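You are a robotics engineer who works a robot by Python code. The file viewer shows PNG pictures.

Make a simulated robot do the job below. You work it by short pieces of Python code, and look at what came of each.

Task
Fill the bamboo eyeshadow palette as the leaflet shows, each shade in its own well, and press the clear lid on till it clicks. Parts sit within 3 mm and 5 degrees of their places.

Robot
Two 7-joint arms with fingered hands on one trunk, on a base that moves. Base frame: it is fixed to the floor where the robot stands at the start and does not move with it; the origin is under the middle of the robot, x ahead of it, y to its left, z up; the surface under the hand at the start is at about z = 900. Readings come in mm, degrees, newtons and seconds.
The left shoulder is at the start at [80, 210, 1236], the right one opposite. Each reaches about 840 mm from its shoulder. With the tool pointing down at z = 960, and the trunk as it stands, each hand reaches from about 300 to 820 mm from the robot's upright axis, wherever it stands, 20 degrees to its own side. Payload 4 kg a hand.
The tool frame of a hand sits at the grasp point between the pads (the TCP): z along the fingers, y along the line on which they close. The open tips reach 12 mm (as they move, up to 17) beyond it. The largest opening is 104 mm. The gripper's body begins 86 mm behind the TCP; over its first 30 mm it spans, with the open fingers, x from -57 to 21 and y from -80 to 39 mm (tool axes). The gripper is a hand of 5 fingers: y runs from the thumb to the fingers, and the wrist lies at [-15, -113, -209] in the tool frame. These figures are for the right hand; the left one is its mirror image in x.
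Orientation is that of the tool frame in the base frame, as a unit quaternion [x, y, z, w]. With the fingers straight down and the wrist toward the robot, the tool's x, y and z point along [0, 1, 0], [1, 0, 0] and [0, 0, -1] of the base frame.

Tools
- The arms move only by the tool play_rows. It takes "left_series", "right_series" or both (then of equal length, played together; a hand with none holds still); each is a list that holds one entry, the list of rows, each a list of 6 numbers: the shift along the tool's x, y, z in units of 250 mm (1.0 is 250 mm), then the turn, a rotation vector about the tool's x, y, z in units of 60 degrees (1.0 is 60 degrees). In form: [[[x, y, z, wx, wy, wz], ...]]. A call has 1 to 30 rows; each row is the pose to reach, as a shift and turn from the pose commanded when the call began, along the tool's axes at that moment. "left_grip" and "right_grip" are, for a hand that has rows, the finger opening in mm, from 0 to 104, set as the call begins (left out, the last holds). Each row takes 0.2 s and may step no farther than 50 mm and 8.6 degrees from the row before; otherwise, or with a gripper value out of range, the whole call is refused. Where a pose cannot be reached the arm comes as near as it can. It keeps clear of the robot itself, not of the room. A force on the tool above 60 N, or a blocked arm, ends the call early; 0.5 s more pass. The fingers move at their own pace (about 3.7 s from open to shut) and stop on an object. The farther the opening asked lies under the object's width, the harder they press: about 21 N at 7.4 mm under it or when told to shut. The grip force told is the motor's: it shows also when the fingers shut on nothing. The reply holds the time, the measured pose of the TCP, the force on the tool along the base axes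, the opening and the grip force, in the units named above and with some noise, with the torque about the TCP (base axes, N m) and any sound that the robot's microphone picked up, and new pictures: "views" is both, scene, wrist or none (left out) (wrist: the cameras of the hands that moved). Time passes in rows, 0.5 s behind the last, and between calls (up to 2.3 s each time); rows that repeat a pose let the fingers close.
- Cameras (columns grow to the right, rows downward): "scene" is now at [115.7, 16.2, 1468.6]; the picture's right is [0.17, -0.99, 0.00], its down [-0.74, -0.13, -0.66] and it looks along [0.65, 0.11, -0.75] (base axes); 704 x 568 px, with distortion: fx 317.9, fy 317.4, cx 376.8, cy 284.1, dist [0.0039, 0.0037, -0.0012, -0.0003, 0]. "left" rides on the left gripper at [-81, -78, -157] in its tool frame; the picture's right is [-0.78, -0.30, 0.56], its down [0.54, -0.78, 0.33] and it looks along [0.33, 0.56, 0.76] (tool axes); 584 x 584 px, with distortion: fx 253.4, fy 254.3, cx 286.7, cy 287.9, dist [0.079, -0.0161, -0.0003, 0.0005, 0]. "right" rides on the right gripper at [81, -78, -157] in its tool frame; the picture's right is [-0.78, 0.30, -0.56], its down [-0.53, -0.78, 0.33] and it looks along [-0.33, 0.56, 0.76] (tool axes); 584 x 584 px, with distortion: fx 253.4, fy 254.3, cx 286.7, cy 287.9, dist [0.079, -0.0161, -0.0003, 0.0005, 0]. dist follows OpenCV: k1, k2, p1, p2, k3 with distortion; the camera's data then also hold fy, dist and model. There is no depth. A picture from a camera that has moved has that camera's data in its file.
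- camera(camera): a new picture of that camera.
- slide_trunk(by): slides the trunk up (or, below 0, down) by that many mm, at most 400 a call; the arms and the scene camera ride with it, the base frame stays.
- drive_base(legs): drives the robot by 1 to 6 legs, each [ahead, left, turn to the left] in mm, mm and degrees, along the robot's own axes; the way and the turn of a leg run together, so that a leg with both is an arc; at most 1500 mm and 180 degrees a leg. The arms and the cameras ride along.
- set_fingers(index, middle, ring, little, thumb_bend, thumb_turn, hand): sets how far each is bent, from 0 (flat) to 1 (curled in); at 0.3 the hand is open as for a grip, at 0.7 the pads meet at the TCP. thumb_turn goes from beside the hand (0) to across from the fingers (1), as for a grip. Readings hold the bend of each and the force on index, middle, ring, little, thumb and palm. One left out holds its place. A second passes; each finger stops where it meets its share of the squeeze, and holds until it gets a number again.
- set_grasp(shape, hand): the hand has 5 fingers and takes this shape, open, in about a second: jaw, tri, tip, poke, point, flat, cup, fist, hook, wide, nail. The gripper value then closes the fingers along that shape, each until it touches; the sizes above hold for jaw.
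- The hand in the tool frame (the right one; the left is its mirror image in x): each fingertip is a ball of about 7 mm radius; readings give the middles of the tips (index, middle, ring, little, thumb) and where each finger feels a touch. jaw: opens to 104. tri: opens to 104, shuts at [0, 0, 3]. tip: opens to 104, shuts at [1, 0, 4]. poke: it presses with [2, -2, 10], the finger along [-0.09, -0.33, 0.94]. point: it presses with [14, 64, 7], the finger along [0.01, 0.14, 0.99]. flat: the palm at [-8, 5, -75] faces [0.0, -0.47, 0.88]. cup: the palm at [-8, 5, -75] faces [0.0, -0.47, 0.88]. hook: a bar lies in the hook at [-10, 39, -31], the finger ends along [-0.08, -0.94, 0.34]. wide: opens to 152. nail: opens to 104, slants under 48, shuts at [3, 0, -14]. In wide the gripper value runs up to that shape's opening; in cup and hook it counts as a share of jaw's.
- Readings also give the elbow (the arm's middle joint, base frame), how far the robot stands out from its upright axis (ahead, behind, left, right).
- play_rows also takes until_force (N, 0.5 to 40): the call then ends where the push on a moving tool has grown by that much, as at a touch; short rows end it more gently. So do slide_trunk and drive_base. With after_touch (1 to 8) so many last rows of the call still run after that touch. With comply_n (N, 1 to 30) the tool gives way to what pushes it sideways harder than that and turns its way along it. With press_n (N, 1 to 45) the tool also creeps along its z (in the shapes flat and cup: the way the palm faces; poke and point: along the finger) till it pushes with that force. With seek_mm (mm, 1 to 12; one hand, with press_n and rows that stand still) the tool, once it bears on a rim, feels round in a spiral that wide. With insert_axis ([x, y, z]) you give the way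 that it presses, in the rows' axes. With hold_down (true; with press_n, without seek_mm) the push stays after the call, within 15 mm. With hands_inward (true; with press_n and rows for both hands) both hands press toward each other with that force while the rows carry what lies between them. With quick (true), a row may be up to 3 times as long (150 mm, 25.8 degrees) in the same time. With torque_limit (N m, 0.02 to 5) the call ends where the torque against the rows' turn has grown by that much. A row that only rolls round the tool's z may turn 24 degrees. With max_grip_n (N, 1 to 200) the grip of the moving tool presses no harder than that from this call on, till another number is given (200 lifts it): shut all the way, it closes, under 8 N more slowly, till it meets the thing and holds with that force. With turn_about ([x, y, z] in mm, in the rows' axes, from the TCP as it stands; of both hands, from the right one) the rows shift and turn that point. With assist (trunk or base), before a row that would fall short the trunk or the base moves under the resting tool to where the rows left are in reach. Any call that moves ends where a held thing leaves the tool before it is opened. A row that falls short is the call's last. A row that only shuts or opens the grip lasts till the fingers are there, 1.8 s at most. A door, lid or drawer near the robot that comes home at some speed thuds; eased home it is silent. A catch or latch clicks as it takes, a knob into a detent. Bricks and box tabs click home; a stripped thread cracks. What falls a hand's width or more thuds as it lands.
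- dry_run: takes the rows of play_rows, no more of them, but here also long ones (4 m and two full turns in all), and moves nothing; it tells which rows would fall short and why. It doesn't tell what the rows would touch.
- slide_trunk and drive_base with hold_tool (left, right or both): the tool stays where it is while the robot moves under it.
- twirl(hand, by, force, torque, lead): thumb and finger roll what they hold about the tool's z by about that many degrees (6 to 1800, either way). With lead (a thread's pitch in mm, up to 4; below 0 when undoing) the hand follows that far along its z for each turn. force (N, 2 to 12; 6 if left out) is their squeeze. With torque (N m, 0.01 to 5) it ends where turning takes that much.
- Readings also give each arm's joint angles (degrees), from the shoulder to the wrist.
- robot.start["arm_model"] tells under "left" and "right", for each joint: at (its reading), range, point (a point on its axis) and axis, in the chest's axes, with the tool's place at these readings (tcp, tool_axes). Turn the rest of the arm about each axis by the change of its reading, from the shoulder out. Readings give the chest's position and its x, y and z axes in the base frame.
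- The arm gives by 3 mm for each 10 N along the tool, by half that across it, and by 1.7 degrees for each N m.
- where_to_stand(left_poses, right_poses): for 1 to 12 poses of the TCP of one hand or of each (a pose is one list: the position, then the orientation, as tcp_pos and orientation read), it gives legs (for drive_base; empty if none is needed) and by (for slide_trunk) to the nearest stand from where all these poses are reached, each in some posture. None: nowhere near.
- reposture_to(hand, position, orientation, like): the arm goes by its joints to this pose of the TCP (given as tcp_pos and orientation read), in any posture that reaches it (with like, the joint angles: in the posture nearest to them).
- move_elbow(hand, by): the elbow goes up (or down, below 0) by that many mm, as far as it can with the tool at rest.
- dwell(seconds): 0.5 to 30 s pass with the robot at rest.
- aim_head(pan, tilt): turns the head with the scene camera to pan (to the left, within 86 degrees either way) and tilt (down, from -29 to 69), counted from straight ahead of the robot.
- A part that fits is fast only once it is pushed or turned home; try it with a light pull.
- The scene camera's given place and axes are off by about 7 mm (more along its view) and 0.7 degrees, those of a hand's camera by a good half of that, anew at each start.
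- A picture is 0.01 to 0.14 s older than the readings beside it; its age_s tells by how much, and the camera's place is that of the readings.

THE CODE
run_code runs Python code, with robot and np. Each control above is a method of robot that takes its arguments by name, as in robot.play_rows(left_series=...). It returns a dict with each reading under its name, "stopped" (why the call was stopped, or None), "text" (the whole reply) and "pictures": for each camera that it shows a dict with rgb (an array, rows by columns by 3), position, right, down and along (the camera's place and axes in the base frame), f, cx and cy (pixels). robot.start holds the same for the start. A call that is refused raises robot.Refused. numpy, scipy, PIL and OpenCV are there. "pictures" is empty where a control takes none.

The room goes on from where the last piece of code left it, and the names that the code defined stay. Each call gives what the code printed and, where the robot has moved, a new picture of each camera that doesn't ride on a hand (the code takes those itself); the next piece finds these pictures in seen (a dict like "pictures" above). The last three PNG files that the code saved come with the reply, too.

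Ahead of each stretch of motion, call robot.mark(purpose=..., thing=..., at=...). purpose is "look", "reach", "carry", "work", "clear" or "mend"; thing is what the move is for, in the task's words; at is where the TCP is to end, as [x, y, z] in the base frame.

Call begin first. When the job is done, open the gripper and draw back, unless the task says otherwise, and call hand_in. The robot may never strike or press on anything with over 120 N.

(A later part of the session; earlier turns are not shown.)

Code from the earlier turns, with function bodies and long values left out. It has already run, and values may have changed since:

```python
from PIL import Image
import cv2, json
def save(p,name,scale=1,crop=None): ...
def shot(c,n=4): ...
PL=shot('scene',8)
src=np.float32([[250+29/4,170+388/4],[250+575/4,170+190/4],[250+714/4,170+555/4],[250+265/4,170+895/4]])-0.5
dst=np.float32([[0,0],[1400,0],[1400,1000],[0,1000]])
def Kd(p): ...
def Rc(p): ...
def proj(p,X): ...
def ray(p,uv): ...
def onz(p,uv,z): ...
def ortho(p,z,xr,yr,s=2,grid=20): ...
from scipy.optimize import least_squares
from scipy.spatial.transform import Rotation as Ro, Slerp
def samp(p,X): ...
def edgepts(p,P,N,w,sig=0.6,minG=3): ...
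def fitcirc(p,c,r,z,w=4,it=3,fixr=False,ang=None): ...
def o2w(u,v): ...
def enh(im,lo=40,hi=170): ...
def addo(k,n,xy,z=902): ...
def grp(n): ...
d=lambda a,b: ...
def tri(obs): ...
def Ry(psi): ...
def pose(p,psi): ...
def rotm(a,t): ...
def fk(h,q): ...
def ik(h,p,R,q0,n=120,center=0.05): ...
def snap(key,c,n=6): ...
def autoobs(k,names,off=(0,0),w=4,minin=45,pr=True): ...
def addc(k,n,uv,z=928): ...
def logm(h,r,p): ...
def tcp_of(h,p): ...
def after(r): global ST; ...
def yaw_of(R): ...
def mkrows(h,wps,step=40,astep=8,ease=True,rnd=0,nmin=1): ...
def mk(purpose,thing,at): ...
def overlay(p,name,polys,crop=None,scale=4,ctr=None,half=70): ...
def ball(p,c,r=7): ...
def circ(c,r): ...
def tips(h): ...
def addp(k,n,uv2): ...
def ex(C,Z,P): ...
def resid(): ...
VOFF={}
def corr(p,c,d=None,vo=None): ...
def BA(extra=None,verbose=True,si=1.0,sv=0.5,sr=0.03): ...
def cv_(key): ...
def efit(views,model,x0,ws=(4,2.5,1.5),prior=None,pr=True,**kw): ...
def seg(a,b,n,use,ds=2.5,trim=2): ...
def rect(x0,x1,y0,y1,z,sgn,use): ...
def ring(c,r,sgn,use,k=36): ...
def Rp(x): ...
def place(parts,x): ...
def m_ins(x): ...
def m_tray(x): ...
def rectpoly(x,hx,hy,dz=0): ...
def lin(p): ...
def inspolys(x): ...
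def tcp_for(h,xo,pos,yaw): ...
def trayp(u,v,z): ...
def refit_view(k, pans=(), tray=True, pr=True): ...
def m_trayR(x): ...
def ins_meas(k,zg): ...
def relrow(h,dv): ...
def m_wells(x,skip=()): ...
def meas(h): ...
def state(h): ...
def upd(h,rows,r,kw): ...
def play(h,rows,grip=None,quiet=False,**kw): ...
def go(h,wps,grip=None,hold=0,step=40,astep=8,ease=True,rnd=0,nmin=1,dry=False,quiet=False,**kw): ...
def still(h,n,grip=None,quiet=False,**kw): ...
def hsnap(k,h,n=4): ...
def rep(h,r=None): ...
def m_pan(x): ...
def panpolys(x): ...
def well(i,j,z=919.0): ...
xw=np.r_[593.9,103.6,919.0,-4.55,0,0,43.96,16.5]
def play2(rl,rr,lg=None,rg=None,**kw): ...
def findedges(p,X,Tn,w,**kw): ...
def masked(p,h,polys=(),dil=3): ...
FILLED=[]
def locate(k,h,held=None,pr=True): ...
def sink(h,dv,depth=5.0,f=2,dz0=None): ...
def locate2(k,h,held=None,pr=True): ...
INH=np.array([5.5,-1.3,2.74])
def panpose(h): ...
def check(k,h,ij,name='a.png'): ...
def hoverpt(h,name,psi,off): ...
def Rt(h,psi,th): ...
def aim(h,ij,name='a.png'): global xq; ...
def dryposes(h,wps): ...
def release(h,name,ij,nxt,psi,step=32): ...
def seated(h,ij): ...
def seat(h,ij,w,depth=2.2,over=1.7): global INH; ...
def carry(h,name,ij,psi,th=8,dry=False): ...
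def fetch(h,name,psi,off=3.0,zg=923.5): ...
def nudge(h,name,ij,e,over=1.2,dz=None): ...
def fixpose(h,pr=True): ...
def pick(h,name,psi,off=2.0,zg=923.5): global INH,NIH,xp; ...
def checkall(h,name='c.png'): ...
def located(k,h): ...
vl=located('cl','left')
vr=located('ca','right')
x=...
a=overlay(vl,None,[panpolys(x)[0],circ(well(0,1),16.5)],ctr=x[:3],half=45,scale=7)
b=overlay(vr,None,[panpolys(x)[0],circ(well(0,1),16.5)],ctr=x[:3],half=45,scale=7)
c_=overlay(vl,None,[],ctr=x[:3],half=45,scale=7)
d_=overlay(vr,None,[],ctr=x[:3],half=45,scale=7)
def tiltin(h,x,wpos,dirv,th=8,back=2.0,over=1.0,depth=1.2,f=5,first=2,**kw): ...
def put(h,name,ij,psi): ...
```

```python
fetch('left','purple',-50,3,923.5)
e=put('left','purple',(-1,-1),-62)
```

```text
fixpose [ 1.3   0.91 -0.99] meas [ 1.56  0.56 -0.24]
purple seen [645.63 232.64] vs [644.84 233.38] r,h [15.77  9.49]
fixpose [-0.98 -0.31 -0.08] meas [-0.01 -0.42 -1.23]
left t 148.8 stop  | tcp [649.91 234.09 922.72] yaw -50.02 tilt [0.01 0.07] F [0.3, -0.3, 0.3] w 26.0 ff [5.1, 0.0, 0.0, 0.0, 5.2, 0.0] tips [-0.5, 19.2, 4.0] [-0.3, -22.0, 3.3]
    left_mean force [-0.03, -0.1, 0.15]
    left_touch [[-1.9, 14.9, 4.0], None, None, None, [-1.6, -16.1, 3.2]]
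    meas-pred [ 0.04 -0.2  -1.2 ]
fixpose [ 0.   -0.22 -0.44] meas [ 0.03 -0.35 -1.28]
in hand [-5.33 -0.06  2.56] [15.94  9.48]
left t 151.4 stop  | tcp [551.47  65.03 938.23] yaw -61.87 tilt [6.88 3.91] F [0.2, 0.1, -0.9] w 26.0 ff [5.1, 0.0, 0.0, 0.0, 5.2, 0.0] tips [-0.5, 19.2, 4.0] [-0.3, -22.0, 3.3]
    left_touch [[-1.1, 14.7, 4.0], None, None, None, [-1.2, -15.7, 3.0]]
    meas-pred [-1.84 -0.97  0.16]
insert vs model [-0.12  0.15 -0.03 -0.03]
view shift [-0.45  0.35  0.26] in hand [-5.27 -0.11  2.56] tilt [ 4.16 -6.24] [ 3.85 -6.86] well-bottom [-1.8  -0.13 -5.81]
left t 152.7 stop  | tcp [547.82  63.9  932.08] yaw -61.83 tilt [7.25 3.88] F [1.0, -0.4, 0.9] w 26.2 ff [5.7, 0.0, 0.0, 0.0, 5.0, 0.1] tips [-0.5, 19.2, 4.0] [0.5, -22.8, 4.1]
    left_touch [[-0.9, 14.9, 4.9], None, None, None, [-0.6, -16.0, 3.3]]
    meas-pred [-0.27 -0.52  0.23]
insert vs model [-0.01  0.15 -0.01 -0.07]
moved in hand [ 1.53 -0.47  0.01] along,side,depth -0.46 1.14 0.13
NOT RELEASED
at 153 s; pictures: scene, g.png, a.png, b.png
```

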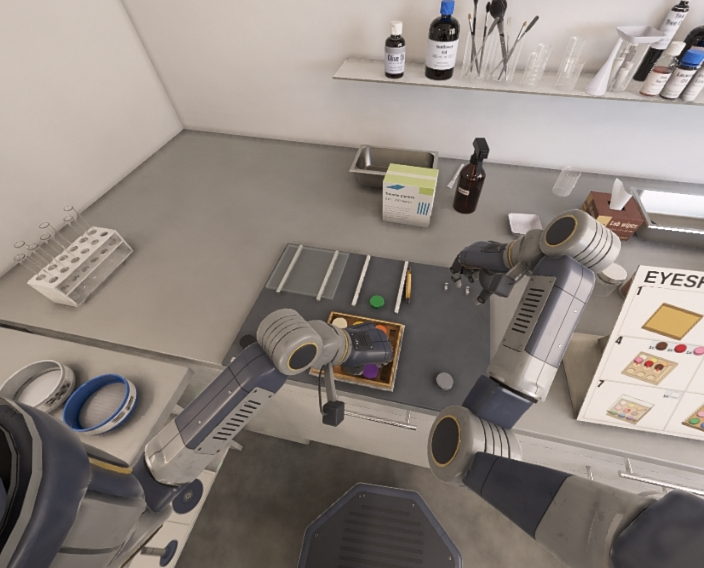

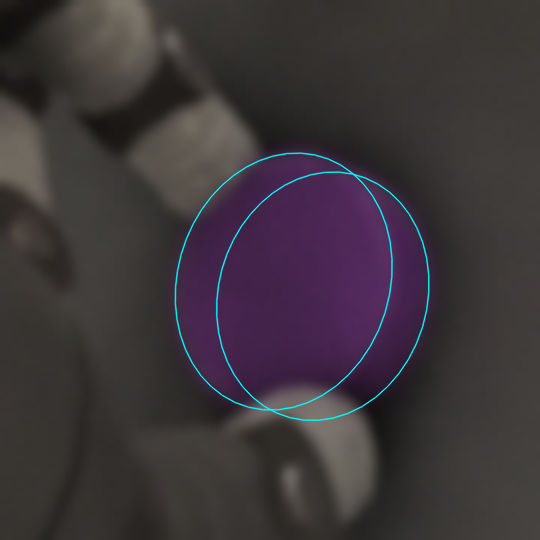

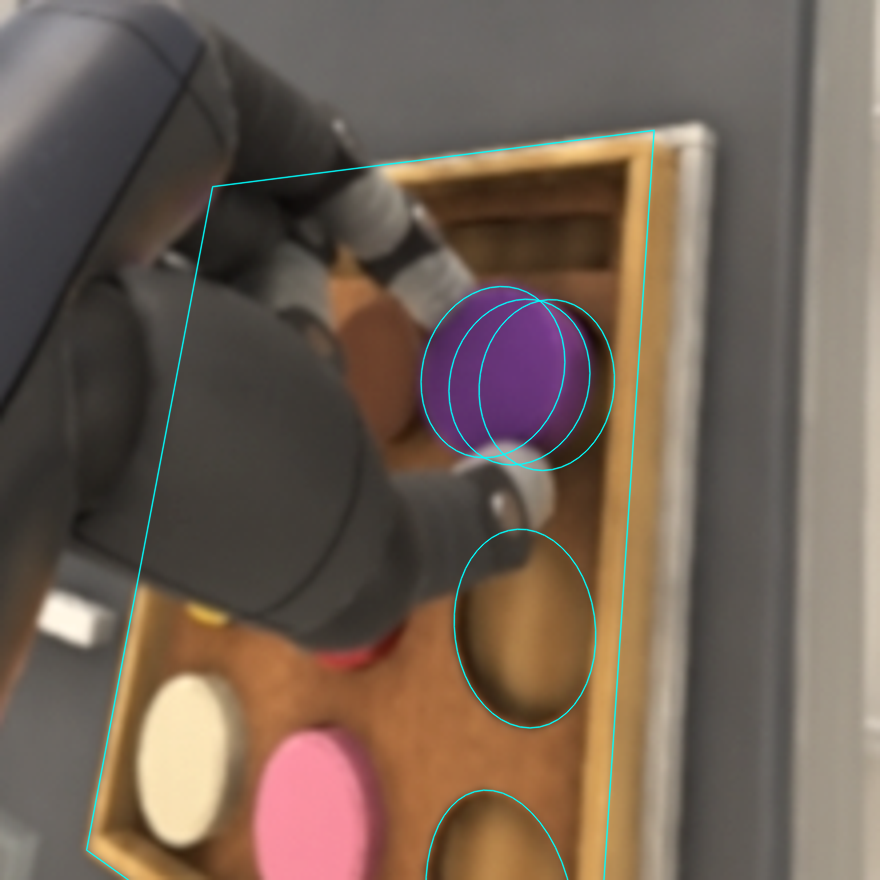

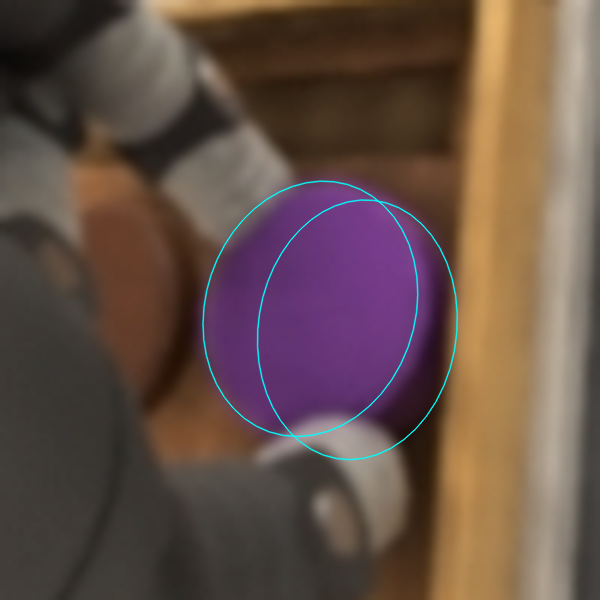

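```python
e=nudge('left','purple',(-1,-1),e,over=0.6,dz=0.2)
```

```text
left t 153.4 stop  | tcp [546.59  64.66 932.15] yaw -61.84 tilt [7.3  3.97] F [2.3, -0.4, 0.0] w 26.2 ff [6.5, 0.0, 0.1, 0.0, 4.3, 0.0] tips [0.1, 19.8, 4.2] [1.4, -21.3, 2.5]
    left_touch [[-0.7, 16.0, 4.2], None, None, None, [-1.4, -14.6, 2.6]]
    meas-pred [0.82 0.83 0.91]
insert vs model [ 0.    0.11 -0.   -0.04]
moved in hand [ 2.17 -1.03  0.02] along,side,depth -0.27 0.87 -0.25
NOT RELEASED
at 153 s; pictures: scene, b.png
```

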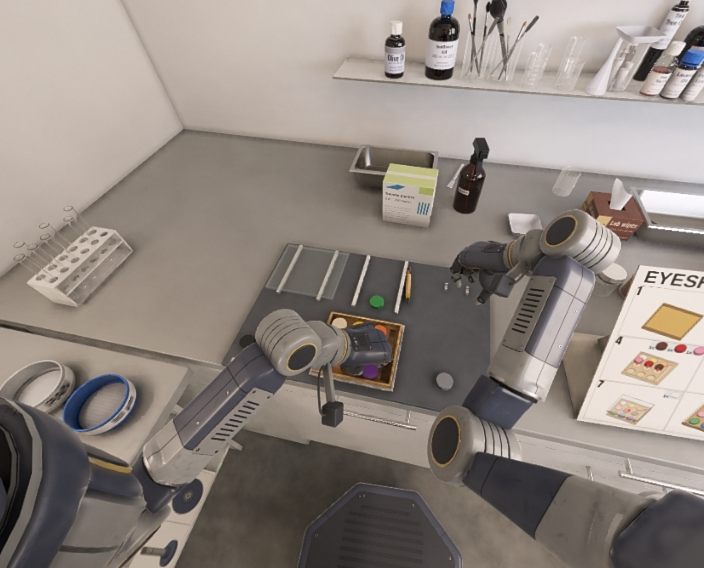

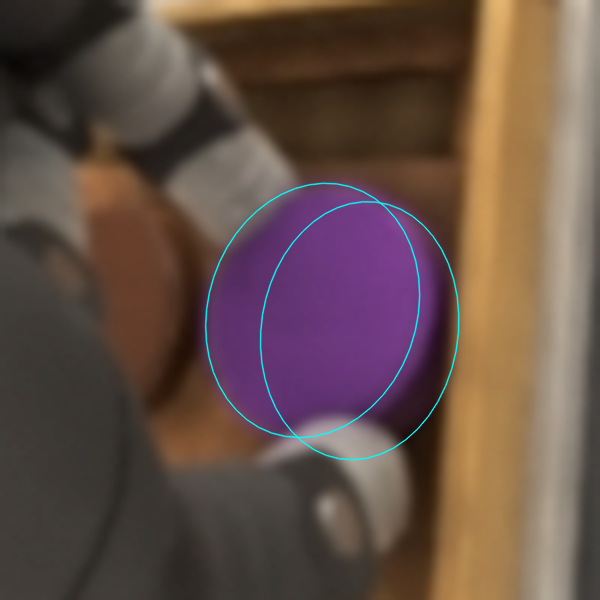

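```python
release('left','purple',(-1,-1),None,None)
```

```text
insert vs model [-0.08  0.33 -0.   -0.03]
pan vs seat [ 0.16  0.92 -0.64] tilt [-0.49  0.38] r 15.89387275965232
at 156 s; pictures: scene, c.png
```

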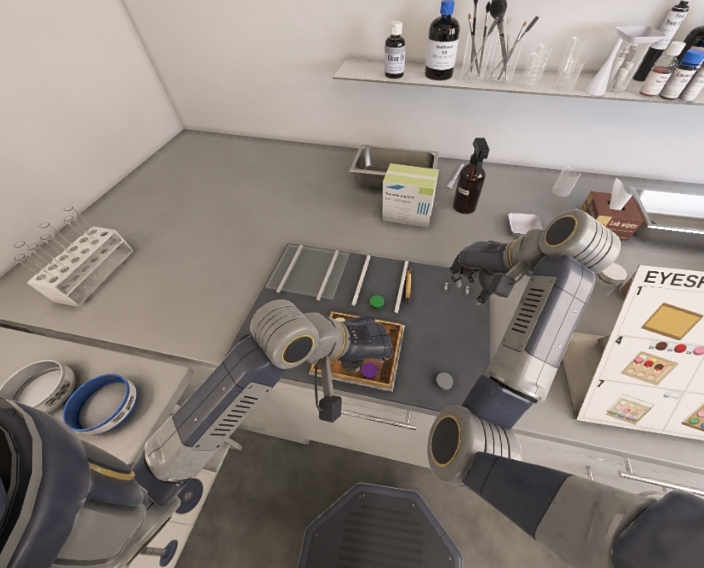

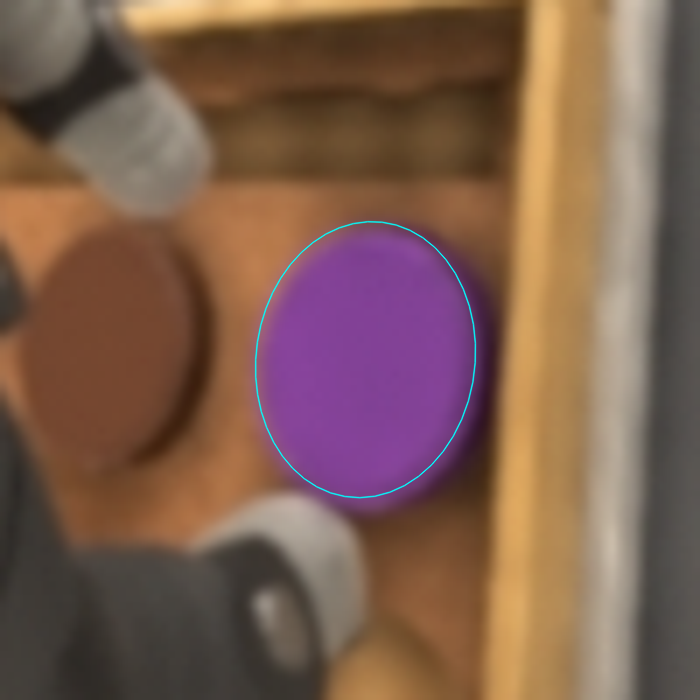

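```python
def put(h,name,ij,psi):
    carry(h,name,ij,psi); w=aim(h,ij)
    dep=float(np.clip(INH[2]+abs(INH[0])*.14-(3.3 if h=='left' else 2.8)+0.4,0,2.2))
    e,al,sd=seat(h,ij,w,depth=dep,over=1.9)
    if -0.55<al<1.4 and abs(sd)<1.0 and e[2]>-1.2: release(h,name,ij,None,None)
    else: print('NOT RELEASED')
    return e
fetch('left','blue',-62,2.5,923.5)
checkall('left','d.png')
e=put('left','blue',(-1,0),-62)
```

```text
fixpose [-0.97  1.19  1.07] meas [-1.33  0.16 -0.26]
blue seen [621.98 292.95] vs [621.22 293.88] r,h [15.69  9.47]
fixpose [-0.1   0.13 -0.13] meas [-0.91  0.59  0.08]
left t 162.5 stop  | tcp [624.11 293.7  923.74] yaw -61.97 tilt [-0.08  0.04] F [0.9, 0.2, -0.1] w 26.0 ff [5.6, 0.0, 0.1, 0.1, 5.5, 0.0] tips [-1.5, 20.1, 4.7] [0.5, -22.1, 3.6]
    left_mean force [0.29, 0.04, 0.14]
    left_touch [[-0.7, 15.0, 3.9], None, None, None, [-1.5, -16.7, 2.7]]
    meas-pred [-0.82  1.    0.06]
fixpose [-0.44 -0.35 -0.  ] meas [-1.02  0.35  0.04]
in hand [-3.06 -0.14  3.15] [15.92  9.73]
(1, 1) [0.04 0.01 0.37]
(1, 0) [-0.25 -0.13  0.3 ]
(1, -1) [-0.46 -0.21 -0.04]
(0, -1) [-0.25 -0.08 -0.26]
(0, 1) [ 0.01  0.04 -0.23]
(0, 0) [0.23 0.12 0.32]
(-1, -1) [-0.04  0.04 -0.41]
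left t 165.8 stop  | tcp [552.83 108.35 938.29] yaw -62.13 tilt [7.11 3.57] F [-0.2, 0.5, 0.0] w 26.1 ff [5.4, 0.0, 0.0, 0.1, 5.3, 0.1] tips [0.4, 19.6, 3.7] [0.5, -22.1, 3.6]
    left_touch [[0.3, 15.8, 3.6], None, None, None, [-0.5, -15.4, 2.1]]
    meas-pred [-1.48  1.21 -0.53]
insert vs model [-0.07 -0.16 -0.01 -0.04]
view shift [0.39 0.   0.24] in hand [-2.66  0.19  3.17] tilt [ 2.35 -8.56] [ 3.53 -7.2 ] well-bottom [-1.76 -0.94 -5.68]
left t 167.9 stop  | tcp [549.46 106.52 931.98] yaw -62.04 tilt [7.15 3.66] F [1.5, -0.2, 1.3] w 26.0 ff [6.5, 0.1, 0.0, 0.0, 5.0, 0.1] tips [0.4, 19.6, 3.7] [1.2, -21.2, 3.4]
    left_touch [[0.2, 15.3, 4.9], None, None, None, [0.0, -15.4, 2.7]]
    meas-pred [-0.25  0.49  0.14]
insert vs model [ 0.17 -0.02  0.   -0.01]
moved in hand [0.85 0.03 0.01] along,side,depth 0.45 0.23 -0.83
insert vs model [-0.02 -0.3  -0.01  0.02]
pan vs seat [ 0.11  0.4  -0.34] tilt [ 0.19 -1.04] r 15.822811927529257
at 170 s; pictures: scene, a.png, b.png, c.png
```

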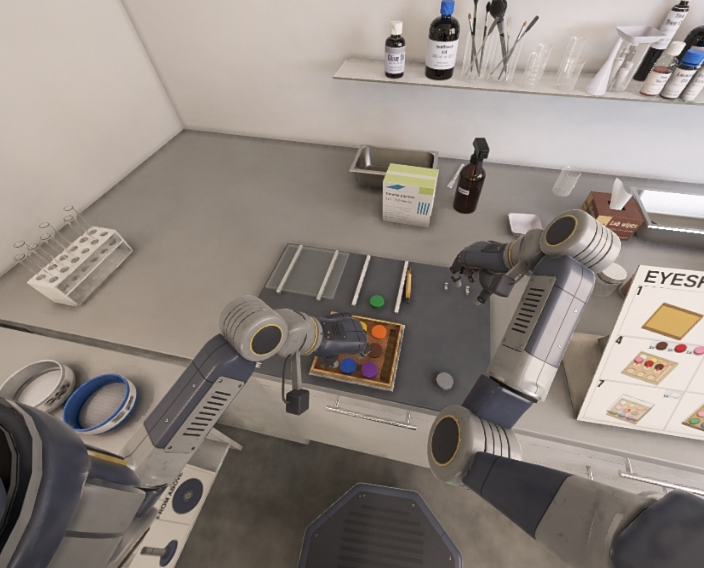

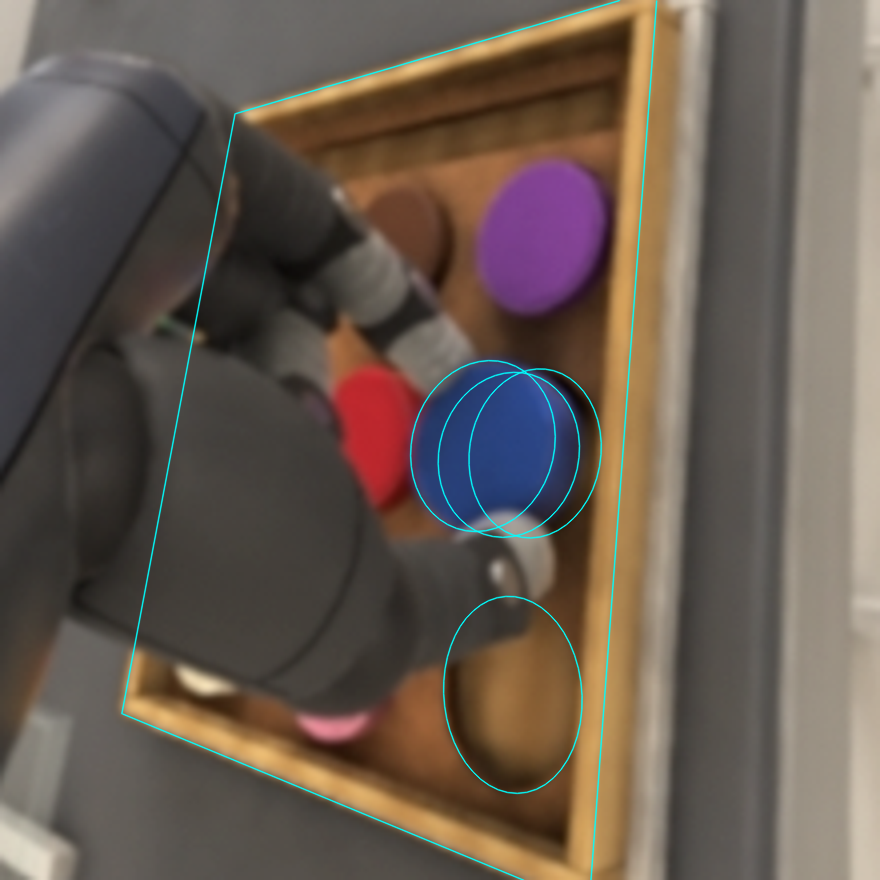

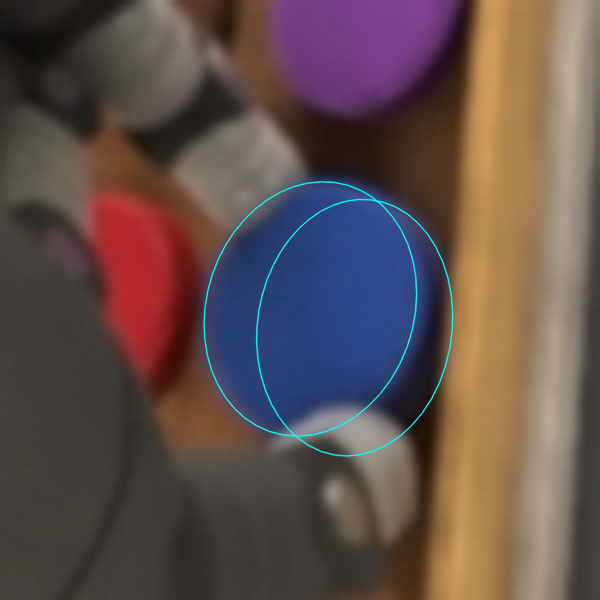

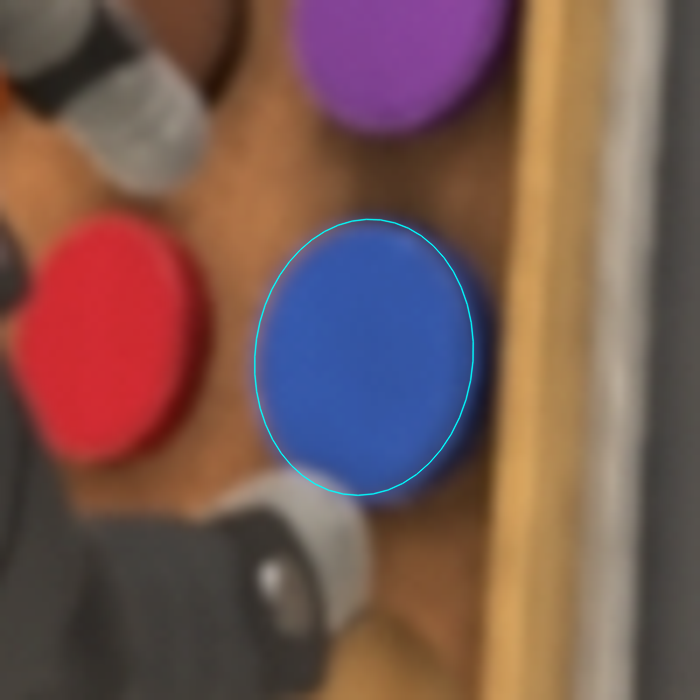

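```python
hp=hoverpt('right','green',40,4.3)
mk("reach","green shade",np.r_[hp[:2],923.4])
rl=mkrows('left',[(state('left')[0]+[10,25,25],None),([765,285,1050],-4.3)],step=38,rnd=.6)
rr=mkrows('right',[(hp+[0,0,21],40),(hp,40)],step=22,rnd=.8)
print(len(rl),len(rr))
r=play2(rl,rr,rg=42)
hsnap('RA1','right',6)
pick('right','green',40,4.3,923.4)
hsnap('RA2','right',4)
e=put('right','green',(-1,1),40.5)
```

```text
10 12
left t 172.8 stop  | tcp [ 765.06  285.13 1049.82] yaw -4.35 tilt [-0.16  0.22] F [-0.2, 0.1, -0.1] w 35.3 ff [0.1, 0.1, 0.0, 0.1, 0.0, 0.1] tips [0.0, 25.2, 3.9] [0.6, -26.0, 3.9]
    meas-pred [ 0.21  0.44 -0.6 ]
right t 172.8 stop  | tcp [718.28  69.97 939.3 ] yaw 40.09 tilt [-0.11 -0.11] F [-0.1, -1.0, -0.1] w 40.8 ff [0.0, 0.0, 0.1, 0.0, 0.1, 0.0] tips [0.3, 28.1, 4.2] [0.5, -29.6, 2.8]
    meas-pred [1.48 1.59 1.  ]
fixpose [-0.68  0.59 -0.43] meas [0.36 1.7  0.27]
green seen [715.6   71.75] vs [714.38  72.21] r,h [15.98  9.73]
fixpose [ 0.29  0.48 -0.67] meas [ 0.39  1.23 -0.36]
right t 176.1 stop  | tcp [718.07  69.24 923.6 ] yaw 39.84 tilt [0.08 0.22] F [0.0, 0.0, -1.0] w 26.1 ff [4.2, 0.0, 0.0, 0.1, 4.1, 0.0] tips [-0.1, 19.6, 4.3] [0.8, -20.9, 2.7]
    right_mean force [-0.08, 0.11, 0.29]
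    right_touch [[1.8, 14.5, 4.7], None, None, None, [2.5, -14.5, 3.0]]
    meas-pred [-1.25  0.29  0.37]
fixpose [-1.31  0.39  0.67] meas [-2.18  0.59  0.93]
in hand [5.08 0.19 2.34] [16.    9.73]
right t 178.6 stop  | tcp [556.78 146.2  937.67] yaw 40.48 tilt [ 5.18 -6.1 ] F [0.3, 0.3, 0.0] w 25.0 ff [5.3, 0.0, 0.0, 0.0, 5.3, 0.1] tips [-0.1, 19.6, 4.3] [-0.5, -19.8, 2.9]
    right_touch [[2.3, 15.8, 3.9], None, None, None, [1.4, -15.2, 2.2]]
    meas-pred [-0.56 -0.31 -0.83]
insert vs model [-0.16  0.   -0.01  0.01]
view shift [-0.66  1.46  0.26] in hand [5.25 0.47 2.26] tilt [-5.55 -5.04] [-6.32 -5.11] well-bottom [-2.04  2.65 -5.56]
right t 180.0 stop  | tcp [553.26 150.44 931.69] yaw 40.33 tilt [ 5.26 -5.98] F [2.3, -1.3, 0.7] w 24.7 ff [6.0, 0.0, 0.0, 0.1, 6.0, 0.0] tips [-0.1, 19.6, 4.3] [-0.5, -19.8, 2.9]
    right_touch [[1.5, 15.9, 2.9], None, None, None, [0.0, -14.9, 2.9]]
    meas-pred [-0.75  0.43  0.8 ]
Traceback (most recent call last):
  File "code48", line 9, in seated
    wf,Tm=locate2('st',h,x,pr=False); e=wf(*ij)-(x[:3]+Rp(x)@[0,0,-10]); dirv=state(h)[1][:,0]*SG[h]; dirv[2]=0
          ~~~~~~~^^^^^^^^^^^^^^^^^^^
  File "code40", line 6, in locate2
    x=efit([q],lambda x:m_wells(x,FILLED),x0,ws=(2,1.5,1.2),prior=[.5,.5,.1,.15,.01,.01,.01,.05],minG=.7,pr=pr)
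  File "code23", line 21, in efit
    s=least_squares(f,x); x=s.x
  File "code23", line 18, in f
    X=model(x)[0]; r=np.concatenate([np.einsum('ij,ij->i',proj(p,X[m])-E[m],n[m])/0.3 for p,m,E,n in D if m.any()])
                     ~~~~~~~~~~~~~~^^^^^^^^^^^^^^^^^^^^^^^^^^^^^^^^^^^^^^^^^^^^^^^^^^^^^^^^^^^^^^^^^^^^^^^^^^^^^^^^
ValueError: need at least one array to concatenate
at 180 s; pictures: scene, g.png, a.png
```

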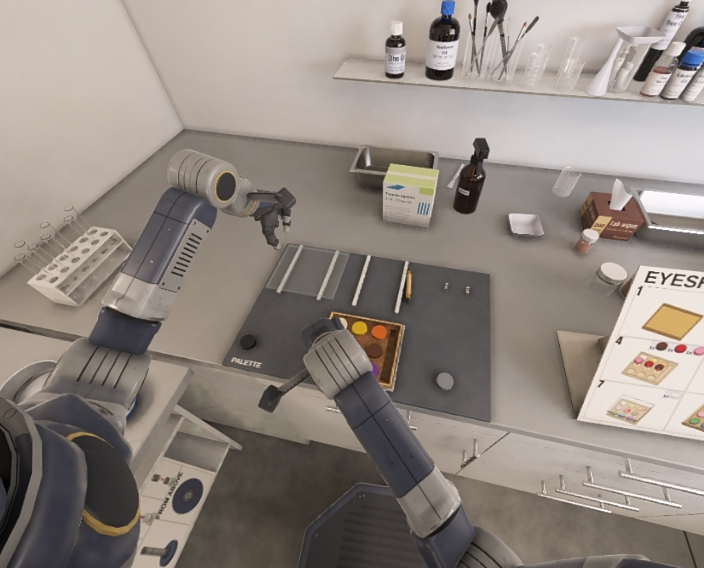

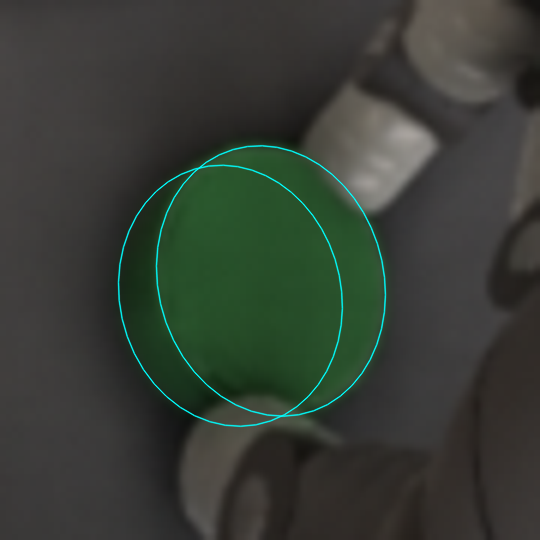

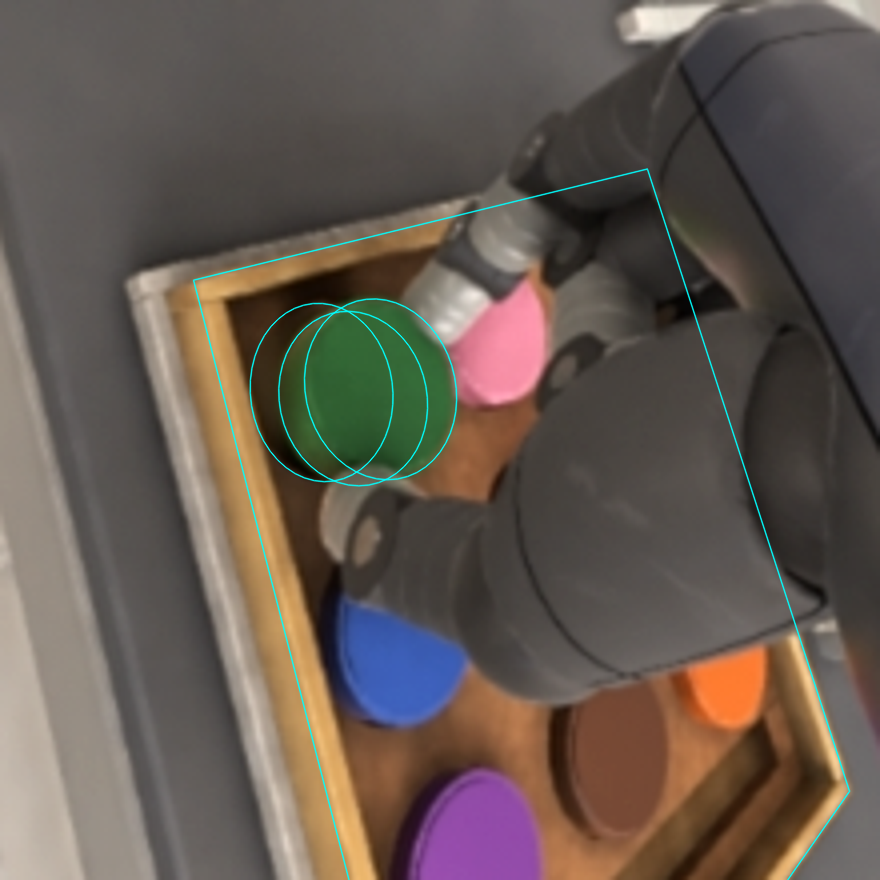

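```python
def locate2(k,h,held=None,pr=True):
    Tm,xl=locate(k,h,held,pr); return (lambda i,j:Tm(well(i,j))),Tm
e,al,sd=seated('right',(-1,1))
if -0.7<al<1.5 and abs(sd)<1.1 and e[2]>-1.2: release('right','green',(-1,1),None,None)
```

```text
moved in hand [ 0.73 -0.76  0.01] along,side,depth 0.82 -0.63 -0.60
pan vs seat [ 0.03  0.51 -0.33] tilt [-0.46  0.03] r 16.087733865140134
at 182 s; pictures: scene, b.png, c.png
```

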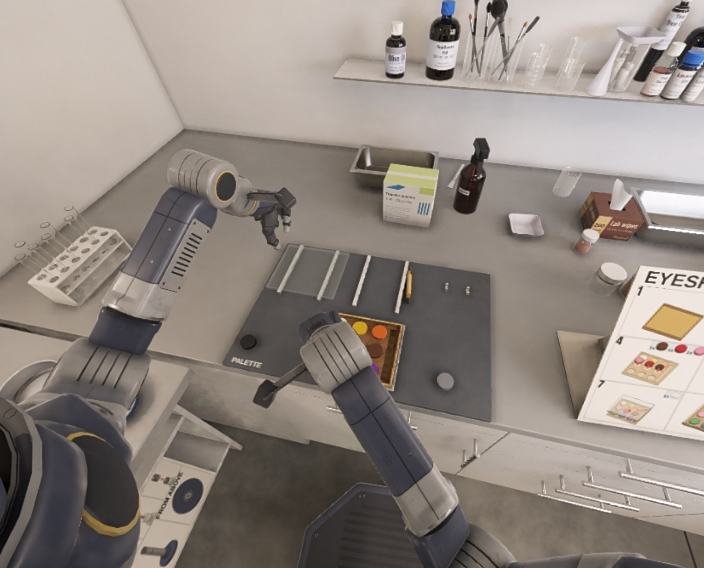

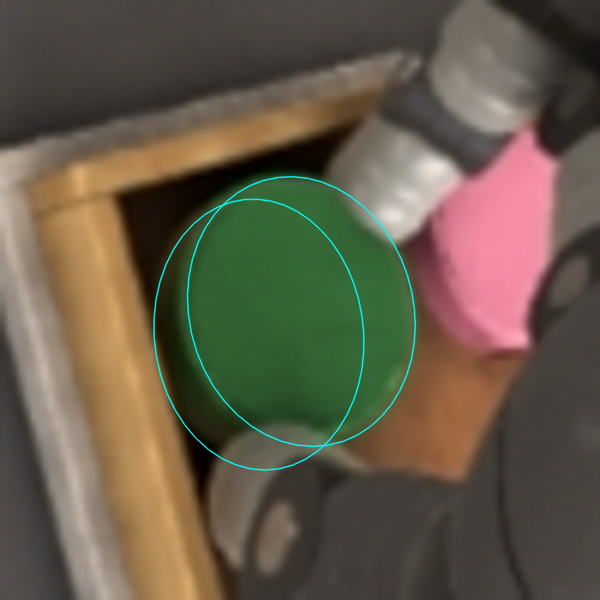

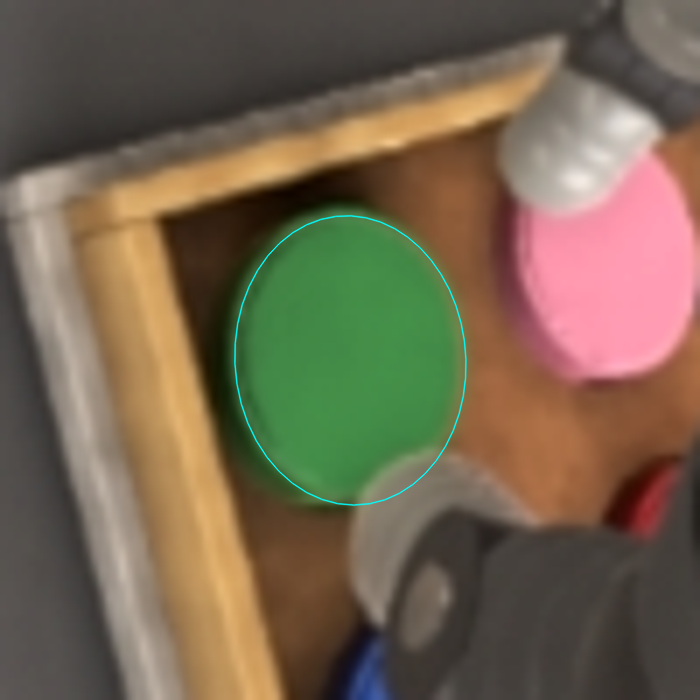

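```python
snap('L30','left',6); VOFF['L30']=np.zeros(6)
ims=[enh(ortho(cv_(k),916,(690,860),(-25,45),6,10),20,220) for k in('R2','R13','R21')]
Image.fromarray(np.hstack(ims)).save('a.png')
ims=[enh(ortho(cv_(k),919,(510,670),(-5,65),6,10),0,200) for k in('R10','R21')]+[enh(ortho(cv_('R2'),915.1,(710,780),(-180,-20),6,10),0,200).transpose(1,0,2)]
Image.fromarray(np.hstack(ims)).save('b.png')
im=cv2.warpPerspective(PL['rgb'],cv2.getPerspectiveTransform(src,dst*2),(2800,2000),flags=cv2.INTER_CUBIC)
Image.fromarray(im[760:2000,1000:2800]).resize((1350,930)).save('c.png')
```

```text
at 182 s; pictures: a.png, b.png, c.png
```

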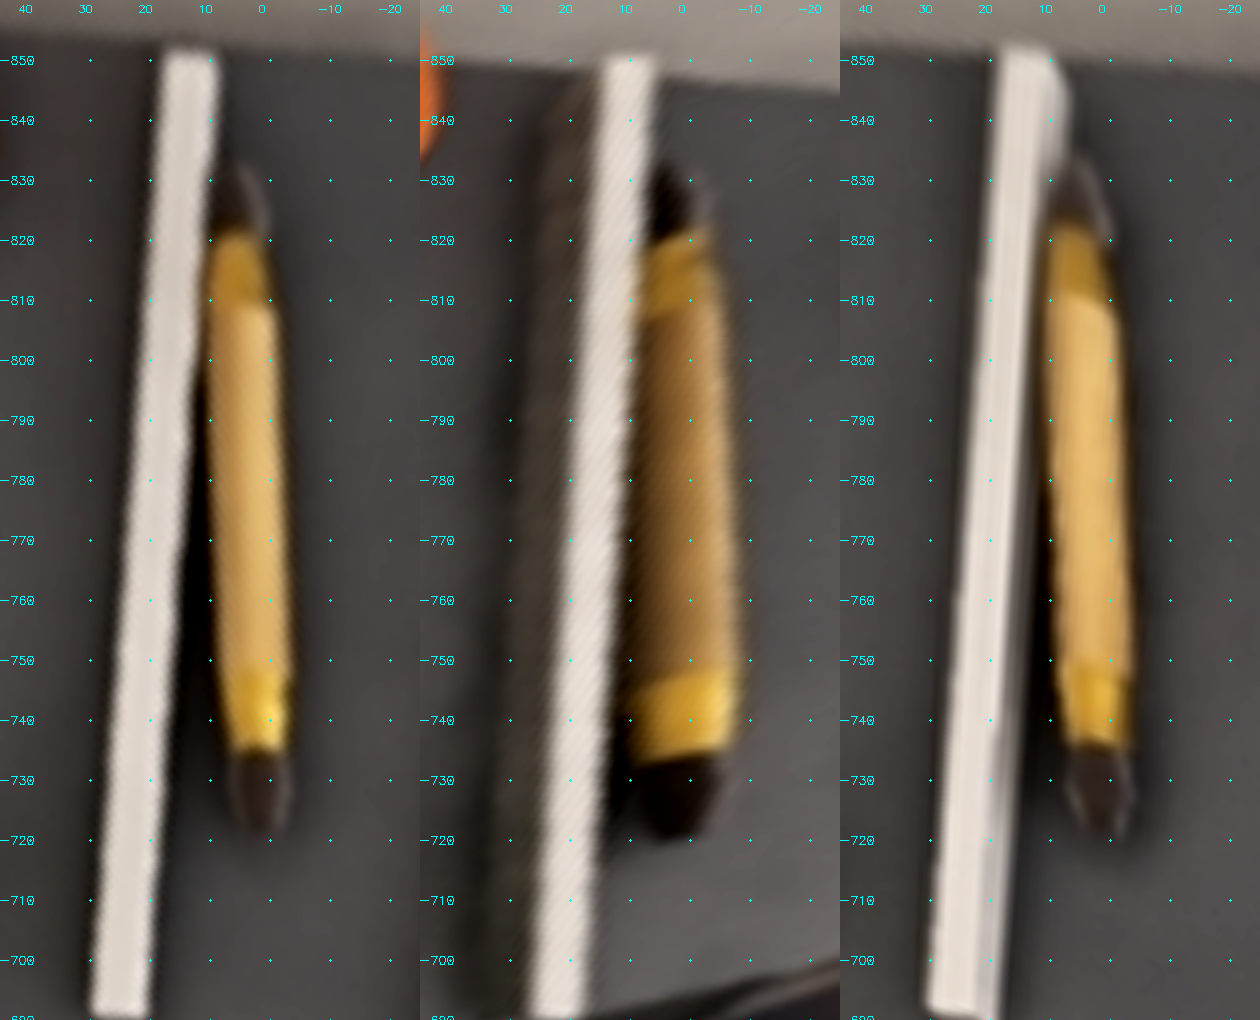

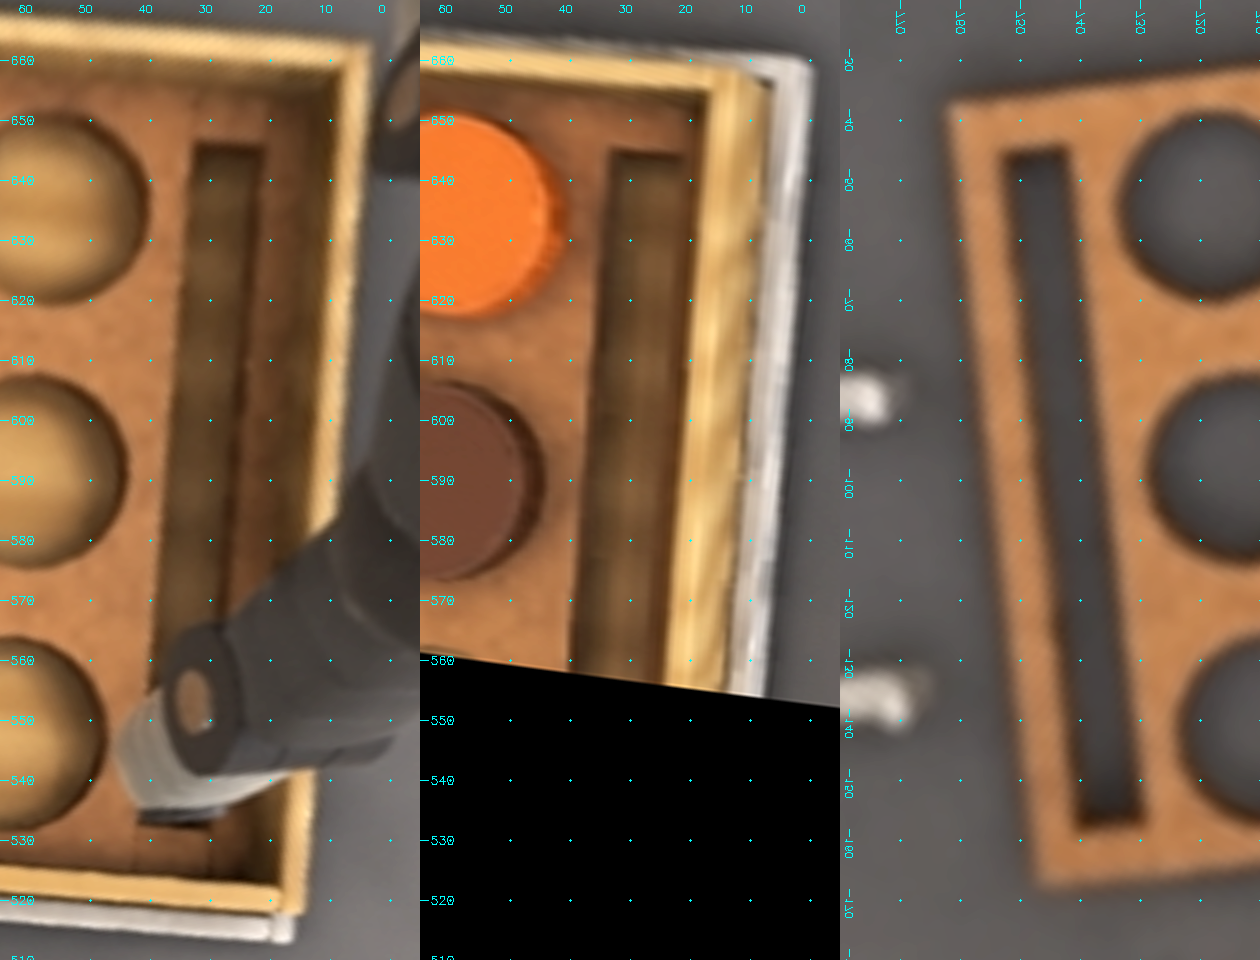

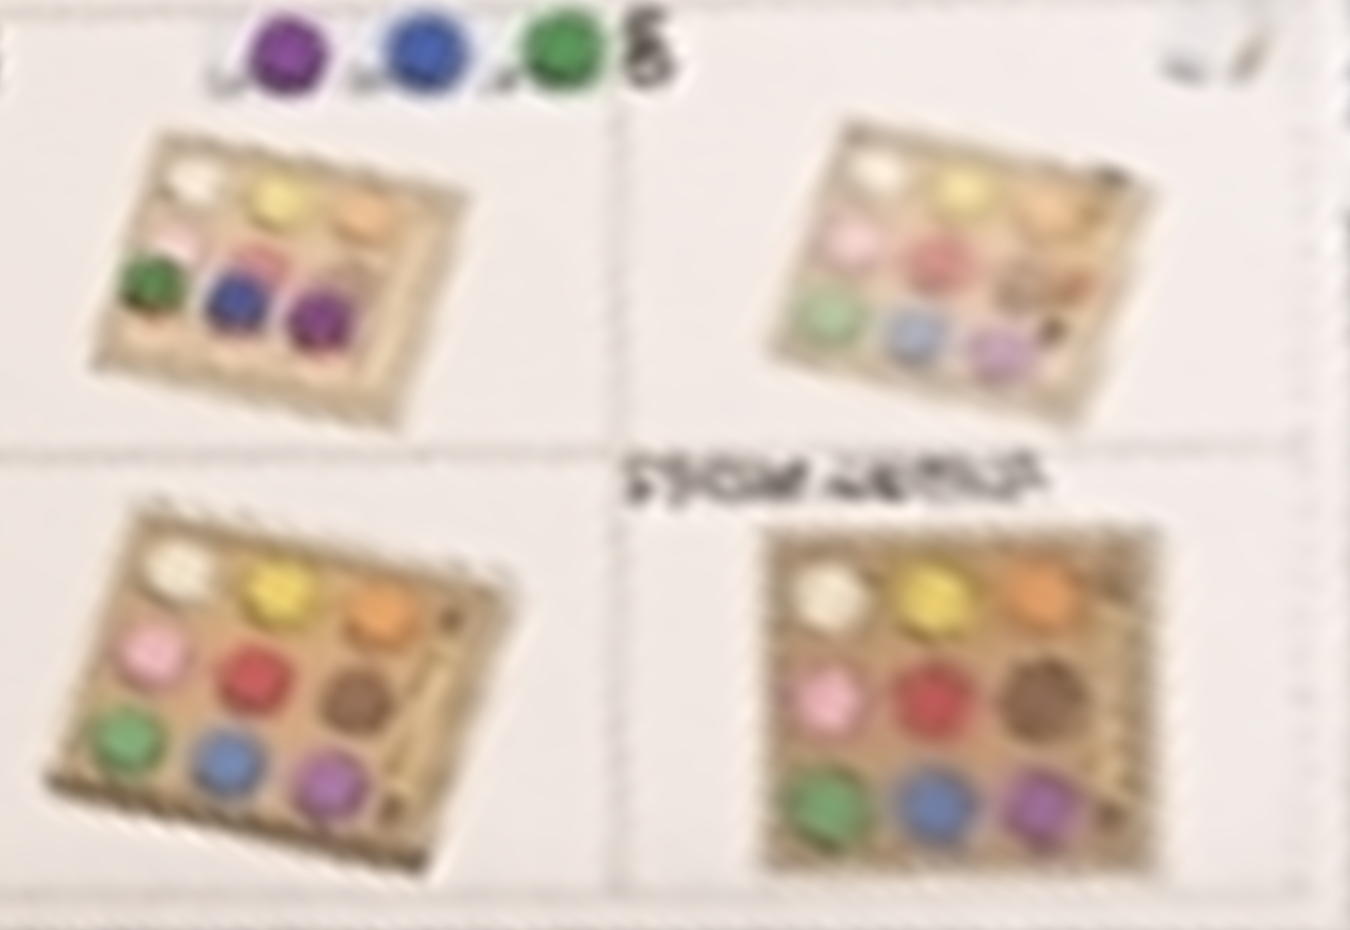

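```python
# rod: x=[x,y,z,yaw,pitch,r]; silhouettes depend on the view
def rodaxis(x): return np.array([np.cos(np.radians(x[3]))*np.cos(np.radians(x[4])),np.sin(np.radians(x[3]))*np.cos(np.radians(x[4])),np.sin(np.radians(x[4]))])
def rodsil(x,p,s=np.linspace(-28,28,29),sides=(1,-1)):
    a=rodaxis(x); Cc=x[:3]+np.outer(s,a); n=np.cross(a,Cc-p['position']); n/=np.linalg.norm(n,axis=1)[:,None]
    return np.concatenate([Cc+sg*x[5]*n for sg in sides]),np.tile(a,(len(s)*len(sides),1))
def rodfit(views,x0,prior,ws=(3,2,1.5),**kw):
    x=np.array(x0,float)
    for w in ws:
        D=[(p,sd)+findedges(p,*rodsil(x,p,sides=sd),w,**kw) for p,sd in views]
        def f(x):
            r=np.concatenate([np.einsum('ij,ij->i',proj(p,rodsil(x,p,sides=sd)[0])-E,n)[ok]/.3 for p,sd,E,n,ok in D]); return np.r_[np.sign(r)*np.sqrt(np.log1p(r*r)),(x-x0)/np.array(prior)]
        s=least_squares(f,x); x=s.x
    print('rod',x,len(s.fun),int((abs(s.fun)<1.1).sum())); return x
vs=[(cv_('R2'),(1,-1)),(cv_('R21'),(1,-1)),(cv_('R'),(1,-1)),(cv_('S4'),(1,-1)),(located('R13','right'),(-1,)),(cv_('L2'),(-1,))]
xr=rodfit(vs,np.r_[777,3.4,916.5,2.4,0,6],[.01,3,2,3,.1,2],ch=[1,0,-1],minG=1)
def rodpoly(x,p):
    X,_=rodsil(x,p,np.array([-31,31.])); a=rodaxis(x); return [np.array([X[0],X[1],x[:3]+a*55.5,X[3],X[2],x[:3]-a*55.5])]
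a=[overlay(v,None,rodpoly(xr,v),ctr=xr[:3],half=55,scale=6) for v in (vs[1][0],vs[4][0])]
Image.fromarray(np.hstack(a)).save('a.png')
dryposes('right',[([775,28,965],92.4),([777,28,932],92.4),([777,-12,932],92.4),([777,-12,921],92.4),([770,-12,960],92.4),([590,31,960],85.6),([590,31,936],85.6)])
```

```text
rod [777.     3.61 915.83   2.2   -0.02   5.81] 296 273
every row is in reach
right
at 182 s; pictures: scene, a.png
```

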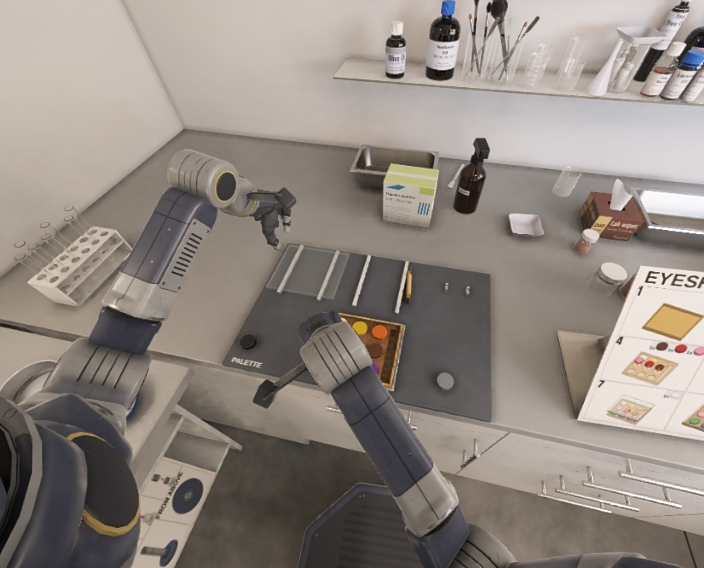

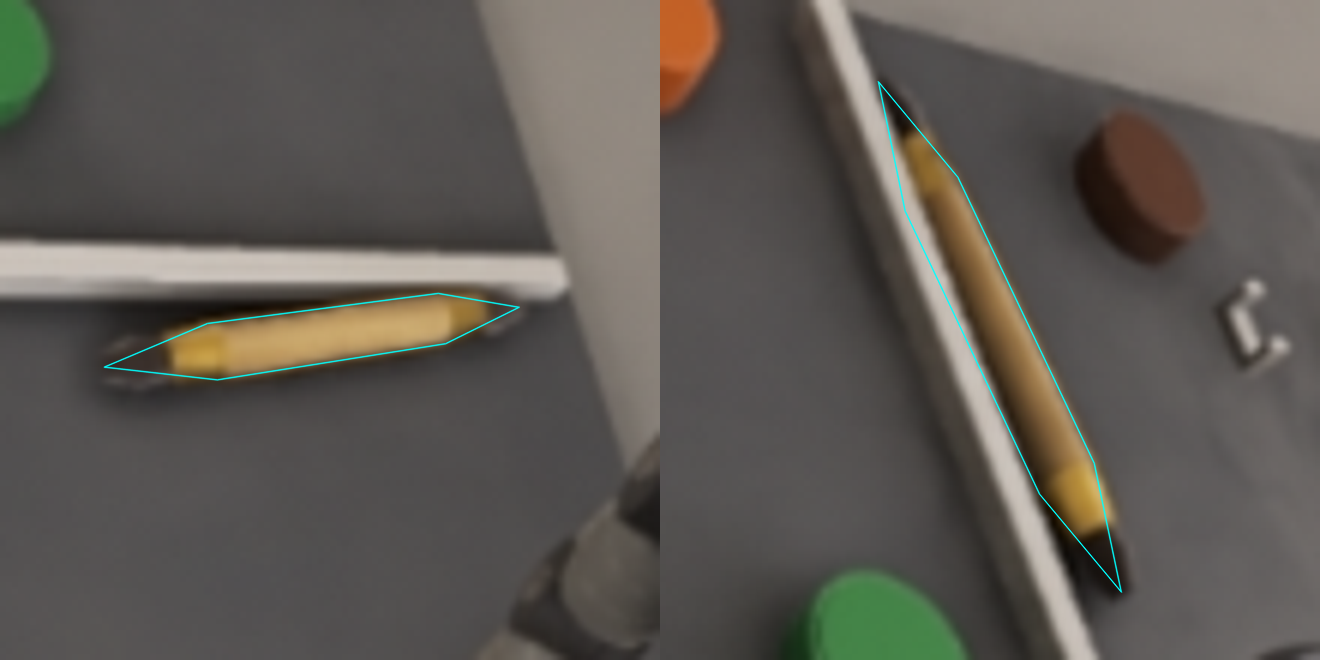

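```python
def Rx(psi,b): return Ry(psi)@Ro.from_euler('x',-b,degrees=True).as_matrix()   # b>0 lifts the index side
RA=Rx(92.2,4); print(RA[:,1])
t=np.array([777.3,9.9,926.9])-RA@[0,-17.5,3]
mk("reach","applicator",t)
r=go('right',[(t+[0,0,32],RA),(t+[0,0,8],RA)],grip=20,step=34,rnd=.6); print(r['right_joint angles'])
fixpose('right'); p=hsnap('A1','right',6); T=tips('right'); print(T)
checkall('right')
overlay(p,'a.png',rodpoly(xr,p)+[ball(p,q) for q in T],ctr=xr[:3],half=100,scale=5);
```

```text
[-0.04  1.    0.07]
right t 184.9 stop  | tcp [776.71  27.99 939.6 ] yaw 92.19 tilt [-0.18  4.1 ] F [0.2, 0.0, 0.0] w 18.3 ff [0.0, 0.0, 0.0, 0.1, 0.1, 0.0] tips [-0.1, 17.0, 4.1] [0.3, -17.9, 2.3]
    meas-pred [0.23 2.84 1.61]
[-20.0, 61.0, 33.6, 29.3, 12.3, -85.7, -91.0]
fixpose [-0.63 -0.54 -0.77] meas [-0.47  1.45  0.36]
[array([776.78,  45.77, 937.5 ]), array([777.71,  10.84, 936.8 ])]
(1, 1) [-0.08 -0.01  0.32]
(1, 0) [-0.44 -0.2   0.12]
(1, -1) [-0.7  -0.36  0.46]
(0, -1) [-0.18 -0.16  0.69]
(0, 1) [-0.1  -0.01  0.83]
(0, 0) [-0.07 -0.07  0.23]
(-1, -1) n/a
(-1, 0) [0.09 0.1  0.5 ]
(-1, 1) [0.   0.03 0.54]
at 185 s; pictures: scene, c.png, a.png
```

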